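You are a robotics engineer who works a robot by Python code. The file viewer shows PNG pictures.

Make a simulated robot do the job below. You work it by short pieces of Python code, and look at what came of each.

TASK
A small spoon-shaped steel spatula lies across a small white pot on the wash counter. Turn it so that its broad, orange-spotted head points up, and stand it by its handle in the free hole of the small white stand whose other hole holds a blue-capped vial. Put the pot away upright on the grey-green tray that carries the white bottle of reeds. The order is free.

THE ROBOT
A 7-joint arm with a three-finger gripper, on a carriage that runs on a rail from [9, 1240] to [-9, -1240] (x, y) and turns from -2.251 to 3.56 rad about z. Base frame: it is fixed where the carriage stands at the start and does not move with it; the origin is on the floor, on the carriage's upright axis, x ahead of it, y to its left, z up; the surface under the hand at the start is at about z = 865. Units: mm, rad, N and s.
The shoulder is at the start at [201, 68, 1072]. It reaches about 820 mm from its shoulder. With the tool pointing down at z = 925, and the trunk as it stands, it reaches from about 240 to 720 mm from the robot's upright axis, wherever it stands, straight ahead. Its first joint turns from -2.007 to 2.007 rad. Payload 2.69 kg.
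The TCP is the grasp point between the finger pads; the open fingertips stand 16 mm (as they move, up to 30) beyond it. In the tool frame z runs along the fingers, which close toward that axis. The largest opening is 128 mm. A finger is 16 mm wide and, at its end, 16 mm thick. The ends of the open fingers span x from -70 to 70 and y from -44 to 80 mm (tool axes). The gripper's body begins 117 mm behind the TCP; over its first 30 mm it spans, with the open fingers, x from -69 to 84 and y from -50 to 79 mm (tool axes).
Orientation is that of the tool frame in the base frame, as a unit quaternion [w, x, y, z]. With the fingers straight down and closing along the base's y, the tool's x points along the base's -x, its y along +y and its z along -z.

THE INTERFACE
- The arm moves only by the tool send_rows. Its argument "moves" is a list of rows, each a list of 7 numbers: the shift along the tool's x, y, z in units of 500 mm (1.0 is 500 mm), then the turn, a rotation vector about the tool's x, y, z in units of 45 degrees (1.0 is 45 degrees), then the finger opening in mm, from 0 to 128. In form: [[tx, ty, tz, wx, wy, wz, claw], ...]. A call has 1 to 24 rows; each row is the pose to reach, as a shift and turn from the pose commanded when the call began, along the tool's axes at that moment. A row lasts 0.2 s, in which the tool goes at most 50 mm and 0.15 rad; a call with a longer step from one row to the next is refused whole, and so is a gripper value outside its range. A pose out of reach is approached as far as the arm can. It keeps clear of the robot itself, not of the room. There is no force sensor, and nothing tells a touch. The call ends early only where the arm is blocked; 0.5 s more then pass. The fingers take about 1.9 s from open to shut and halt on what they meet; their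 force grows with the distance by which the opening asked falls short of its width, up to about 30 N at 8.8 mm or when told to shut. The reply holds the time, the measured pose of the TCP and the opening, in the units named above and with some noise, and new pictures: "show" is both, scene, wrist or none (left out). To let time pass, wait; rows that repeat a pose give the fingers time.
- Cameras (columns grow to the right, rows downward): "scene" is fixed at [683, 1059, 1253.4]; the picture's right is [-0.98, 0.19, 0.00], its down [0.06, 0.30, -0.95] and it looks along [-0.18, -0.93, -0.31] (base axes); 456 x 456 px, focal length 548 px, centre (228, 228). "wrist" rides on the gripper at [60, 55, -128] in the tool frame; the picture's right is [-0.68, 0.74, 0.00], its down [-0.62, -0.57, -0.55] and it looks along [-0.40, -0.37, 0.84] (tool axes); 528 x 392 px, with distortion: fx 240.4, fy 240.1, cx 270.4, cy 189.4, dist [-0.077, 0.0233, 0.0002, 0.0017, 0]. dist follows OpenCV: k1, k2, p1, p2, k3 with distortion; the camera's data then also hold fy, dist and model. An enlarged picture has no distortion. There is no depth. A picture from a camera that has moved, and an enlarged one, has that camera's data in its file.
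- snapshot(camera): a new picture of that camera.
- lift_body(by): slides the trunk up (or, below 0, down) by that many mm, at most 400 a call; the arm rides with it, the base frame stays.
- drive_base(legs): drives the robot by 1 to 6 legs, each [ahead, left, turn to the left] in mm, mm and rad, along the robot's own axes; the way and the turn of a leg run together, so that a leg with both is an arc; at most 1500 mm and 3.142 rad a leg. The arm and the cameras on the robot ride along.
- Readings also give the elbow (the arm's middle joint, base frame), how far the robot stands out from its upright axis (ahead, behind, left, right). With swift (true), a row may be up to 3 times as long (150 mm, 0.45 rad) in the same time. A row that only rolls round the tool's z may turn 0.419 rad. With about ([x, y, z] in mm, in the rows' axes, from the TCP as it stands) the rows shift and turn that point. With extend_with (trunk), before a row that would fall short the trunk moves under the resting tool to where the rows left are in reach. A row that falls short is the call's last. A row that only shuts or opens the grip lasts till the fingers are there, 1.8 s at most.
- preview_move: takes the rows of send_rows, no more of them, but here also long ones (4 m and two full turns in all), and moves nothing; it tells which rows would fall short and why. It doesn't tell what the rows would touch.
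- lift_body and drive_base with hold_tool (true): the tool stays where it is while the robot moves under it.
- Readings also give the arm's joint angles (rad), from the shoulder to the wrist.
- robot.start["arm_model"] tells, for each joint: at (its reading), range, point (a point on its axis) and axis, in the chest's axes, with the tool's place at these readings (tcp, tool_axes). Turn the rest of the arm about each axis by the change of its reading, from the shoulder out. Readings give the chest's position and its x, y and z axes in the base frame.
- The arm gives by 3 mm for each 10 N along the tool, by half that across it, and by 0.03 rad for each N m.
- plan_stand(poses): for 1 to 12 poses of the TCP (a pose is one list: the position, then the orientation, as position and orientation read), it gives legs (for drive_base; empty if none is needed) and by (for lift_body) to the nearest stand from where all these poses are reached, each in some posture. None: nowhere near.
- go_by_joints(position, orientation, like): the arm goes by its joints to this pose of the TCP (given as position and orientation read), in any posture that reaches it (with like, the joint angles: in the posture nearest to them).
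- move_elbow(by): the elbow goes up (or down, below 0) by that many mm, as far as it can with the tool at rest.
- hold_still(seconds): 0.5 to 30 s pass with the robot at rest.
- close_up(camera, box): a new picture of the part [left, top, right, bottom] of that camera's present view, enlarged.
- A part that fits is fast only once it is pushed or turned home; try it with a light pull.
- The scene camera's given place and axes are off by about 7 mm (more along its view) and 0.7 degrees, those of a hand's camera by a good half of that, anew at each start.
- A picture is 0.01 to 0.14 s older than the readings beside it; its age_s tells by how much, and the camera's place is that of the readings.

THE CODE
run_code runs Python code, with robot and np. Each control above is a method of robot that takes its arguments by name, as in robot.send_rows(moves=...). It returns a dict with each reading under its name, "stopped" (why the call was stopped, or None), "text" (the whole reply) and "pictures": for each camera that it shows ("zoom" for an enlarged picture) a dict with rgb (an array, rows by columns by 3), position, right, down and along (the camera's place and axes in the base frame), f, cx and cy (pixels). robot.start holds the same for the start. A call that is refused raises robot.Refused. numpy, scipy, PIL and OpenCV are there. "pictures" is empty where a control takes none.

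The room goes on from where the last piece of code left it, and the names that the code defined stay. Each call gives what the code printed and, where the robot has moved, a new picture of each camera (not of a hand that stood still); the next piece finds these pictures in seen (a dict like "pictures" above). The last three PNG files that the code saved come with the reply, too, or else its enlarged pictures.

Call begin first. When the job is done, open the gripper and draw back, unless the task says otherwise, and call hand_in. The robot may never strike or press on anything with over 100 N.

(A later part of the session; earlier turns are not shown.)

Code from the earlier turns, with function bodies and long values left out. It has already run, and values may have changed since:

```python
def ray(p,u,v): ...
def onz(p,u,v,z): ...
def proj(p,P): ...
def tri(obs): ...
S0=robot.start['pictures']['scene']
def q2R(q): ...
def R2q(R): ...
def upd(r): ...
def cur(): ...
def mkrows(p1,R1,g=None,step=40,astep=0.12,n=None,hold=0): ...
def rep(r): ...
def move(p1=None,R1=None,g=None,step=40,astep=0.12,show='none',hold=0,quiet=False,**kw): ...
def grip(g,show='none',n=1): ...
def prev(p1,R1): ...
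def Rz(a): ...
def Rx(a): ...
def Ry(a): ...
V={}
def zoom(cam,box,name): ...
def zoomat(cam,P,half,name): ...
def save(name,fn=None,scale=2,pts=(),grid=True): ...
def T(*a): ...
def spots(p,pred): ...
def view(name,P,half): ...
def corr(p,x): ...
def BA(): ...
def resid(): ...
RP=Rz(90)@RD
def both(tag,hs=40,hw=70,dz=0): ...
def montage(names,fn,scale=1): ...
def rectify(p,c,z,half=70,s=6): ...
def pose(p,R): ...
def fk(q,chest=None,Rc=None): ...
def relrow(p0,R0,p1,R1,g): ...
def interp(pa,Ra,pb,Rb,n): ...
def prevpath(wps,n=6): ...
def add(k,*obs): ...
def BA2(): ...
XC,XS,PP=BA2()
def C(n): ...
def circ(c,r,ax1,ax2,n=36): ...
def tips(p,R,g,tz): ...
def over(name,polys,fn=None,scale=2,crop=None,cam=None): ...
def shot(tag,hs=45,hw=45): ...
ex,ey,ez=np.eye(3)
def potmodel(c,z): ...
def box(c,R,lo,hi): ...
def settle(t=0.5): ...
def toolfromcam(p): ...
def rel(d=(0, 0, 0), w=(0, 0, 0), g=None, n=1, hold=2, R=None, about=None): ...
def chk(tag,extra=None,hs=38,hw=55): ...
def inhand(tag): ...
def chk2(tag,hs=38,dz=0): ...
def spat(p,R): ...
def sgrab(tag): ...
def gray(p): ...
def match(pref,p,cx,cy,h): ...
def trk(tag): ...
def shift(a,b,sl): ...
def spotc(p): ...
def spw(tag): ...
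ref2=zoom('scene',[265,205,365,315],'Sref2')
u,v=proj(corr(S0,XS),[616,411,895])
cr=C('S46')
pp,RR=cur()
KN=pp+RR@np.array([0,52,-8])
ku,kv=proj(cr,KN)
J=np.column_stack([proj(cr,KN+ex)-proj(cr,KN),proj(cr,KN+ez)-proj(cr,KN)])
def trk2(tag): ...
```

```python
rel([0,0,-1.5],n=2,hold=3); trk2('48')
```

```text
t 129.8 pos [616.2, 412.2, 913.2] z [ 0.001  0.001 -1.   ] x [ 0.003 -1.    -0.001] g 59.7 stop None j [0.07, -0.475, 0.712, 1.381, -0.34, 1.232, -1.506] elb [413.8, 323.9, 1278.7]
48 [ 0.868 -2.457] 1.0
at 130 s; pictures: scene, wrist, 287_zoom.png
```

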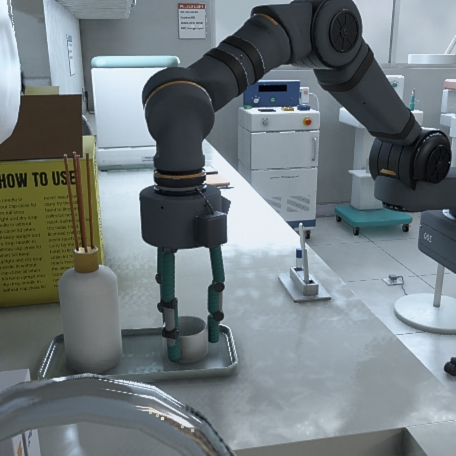

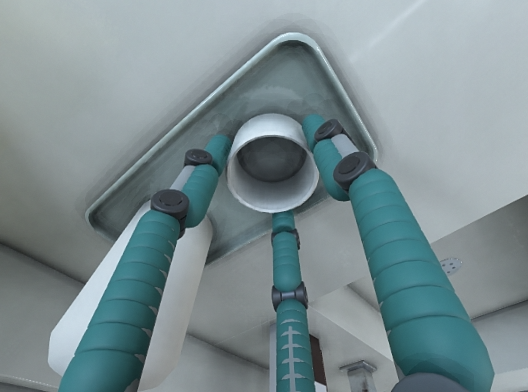

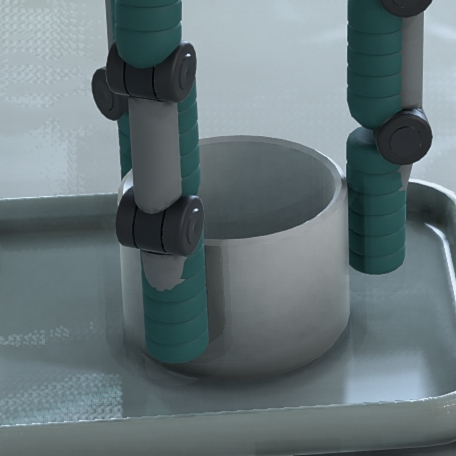

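```python
rel([0,0,1.5],n=1,hold=2)
grip(80,n=3)
rel([0,0,55],n=5,hold=1)
r=move([560,410,1060],RP,step=25)
r=move([500,400,1110],RP,step=25,g=128,hold=3)
zoomat('scene',[640,411,915],85,'S49'); save('S49')
a=zoom('scene',[265,205,365,315],'S50'); save('S50')
print('spatula head shift px',match(ref2,a,171,92,20),'neck',match(ref2,a,187,188,10),'stand',match(ref2,a,90,305,20))
```

```text
t 130.5 pos [614.2, 412.1, 912.4] z [ 0.003 -0.003 -1.   ] x [ 0.003 -1.     0.003] g 59.7 stop None j [0.07, -0.478, 0.709, 1.388, -0.344, 1.23, -1.501] elb [415.3, 323.9, 1278.1]
t 131.7 pos [614.2, 412.1, 912.4] z [ 0.    -0.003 -1.   ] x [ 0.003 -1.     0.003] g 80.0 stop None j [0.07, -0.476, 0.709, 1.386, -0.344, 1.232, -1.501] elb [415.3, 323.9, 1278.1]
t 133.3 pos [615.3, 410.9, 966.2] z [ 0. -0. -1.] x [ 0.003 -1.     0.   ] g 80.0 stop None j [0.035, -0.429, 0.641, 1.276, -0.421, 1.454, -1.592] elb [400.4, 323.3, 1289.8]
t 134.7 pos [559.1, 410.2, 1060.6] z [ 0.004 -0.001 -1.   ] x [ 0.003 -1.     0.001] g 80.0 stop None j [0.014, -0.452, 0.389, 1.307, -0.536, 1.733, -1.663] elb [347.4, 309.2, 1334.2]
t 136.2 pos [500.4, 400.8, 1110.6] z [-0.003 -0.006 -1.   ] x [ 0.    -1.     0.006] g 127.9 stop None j [0.007, -0.499, 0.19, 1.396, -0.613, 1.897, -1.682] elb [297.0, 291.7, 1357.8]
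spatula head shift px (array([ 0.003, -0.006], dtype=float32), 0.9962921738624573) neck (array([ 0.033, -0.042], dtype=float32), 0.9975113272666931) stand (array([-0.001,  0.019], dtype=float32), 0.9993214011192322)
at 136 s; pictures: scene, wrist, S49.png, S50.png
```

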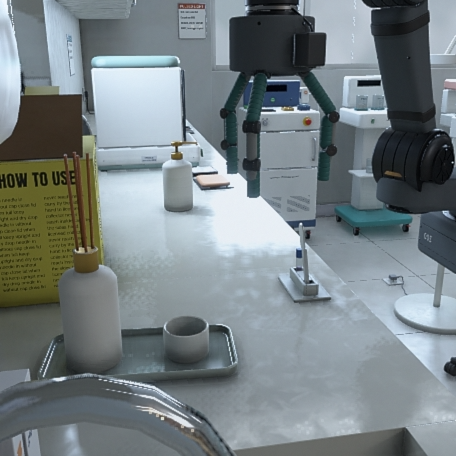

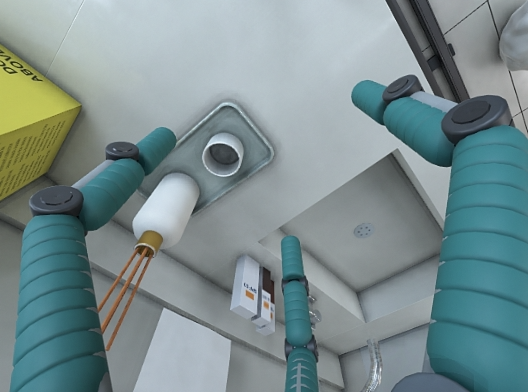

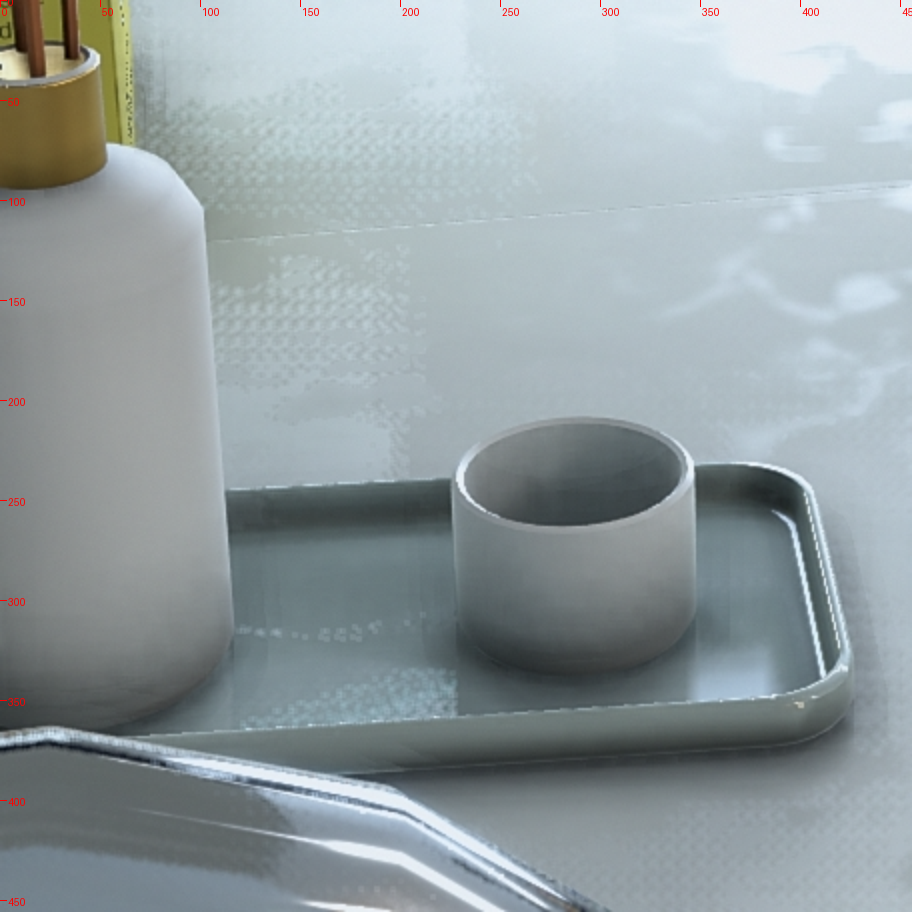

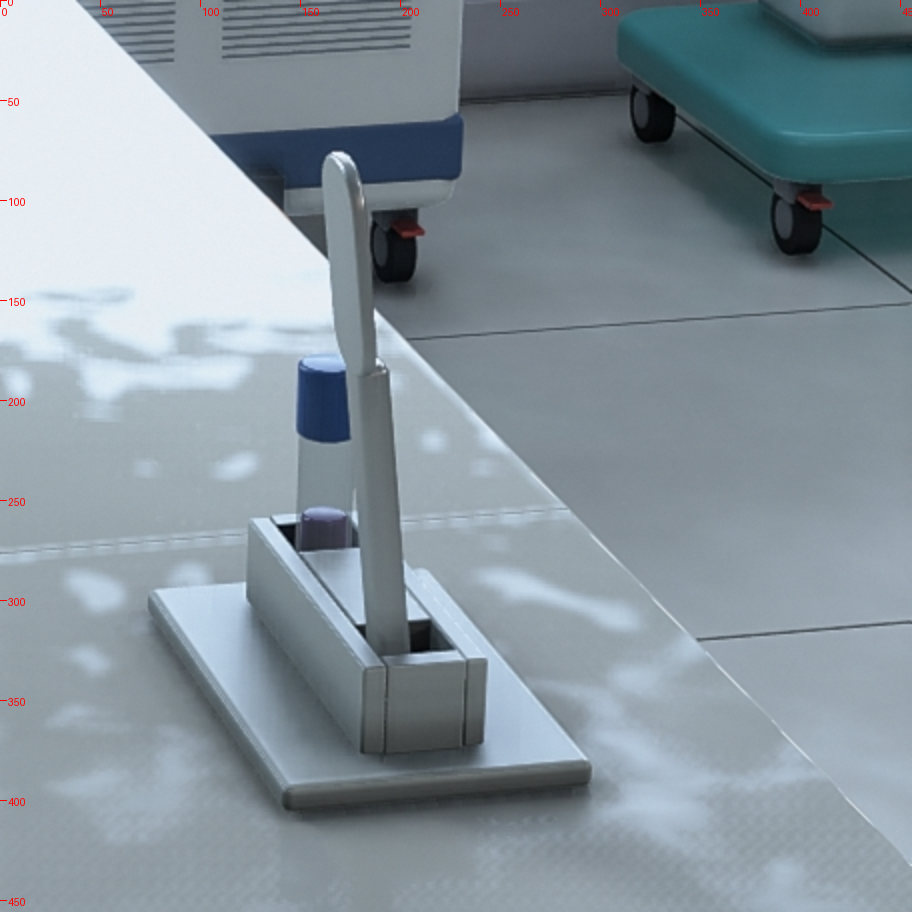

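```python
top,e1=tri([(C('S50'),338/2,156/2),(C('W36'),285/2,112/2)])
neck,e2=tri([(C('S50'),378/2,368/2),(C('W36'),468/2,326/2)])
ax=top-(neck+[1.5,0,0]); print(top,e1,neck,e2,'lean deg',np.degrees(np.arccos(ax[2]/np.linalg.norm(ax))))
settle(10)
b=zoom('scene',[265,205,365,315],'S51'); print(match(a,b,171,92,20))
```

```text
[411.732 266.408 991.678] [0.34, 0.34] [402.148 267.18  948.608] [0.17, 0.17] lean deg 10.677737055055962
(array([ 0.   , -0.005], dtype=float32), 0.9995284080505371)
at 146 s; pictures: scene, wrist, 299_zoom.png
```

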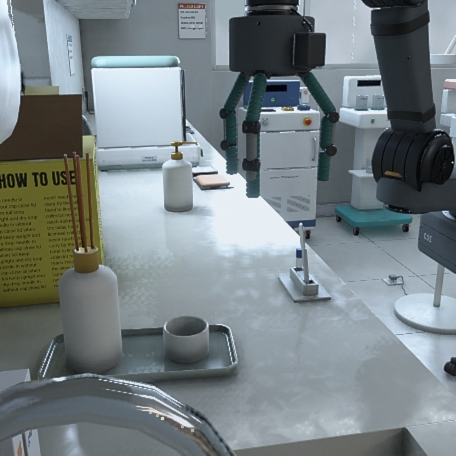

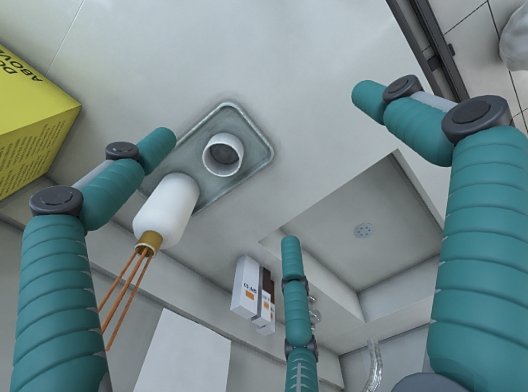

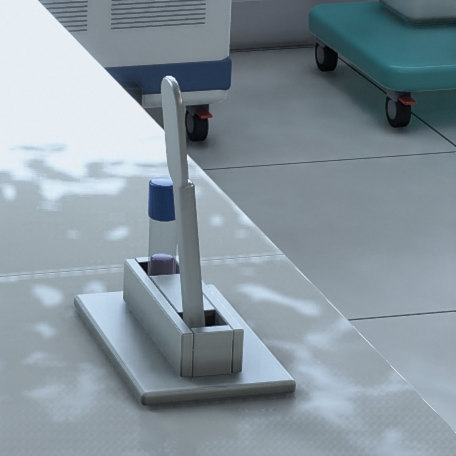

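Request:
hand_in()

```text
Handed in.
```

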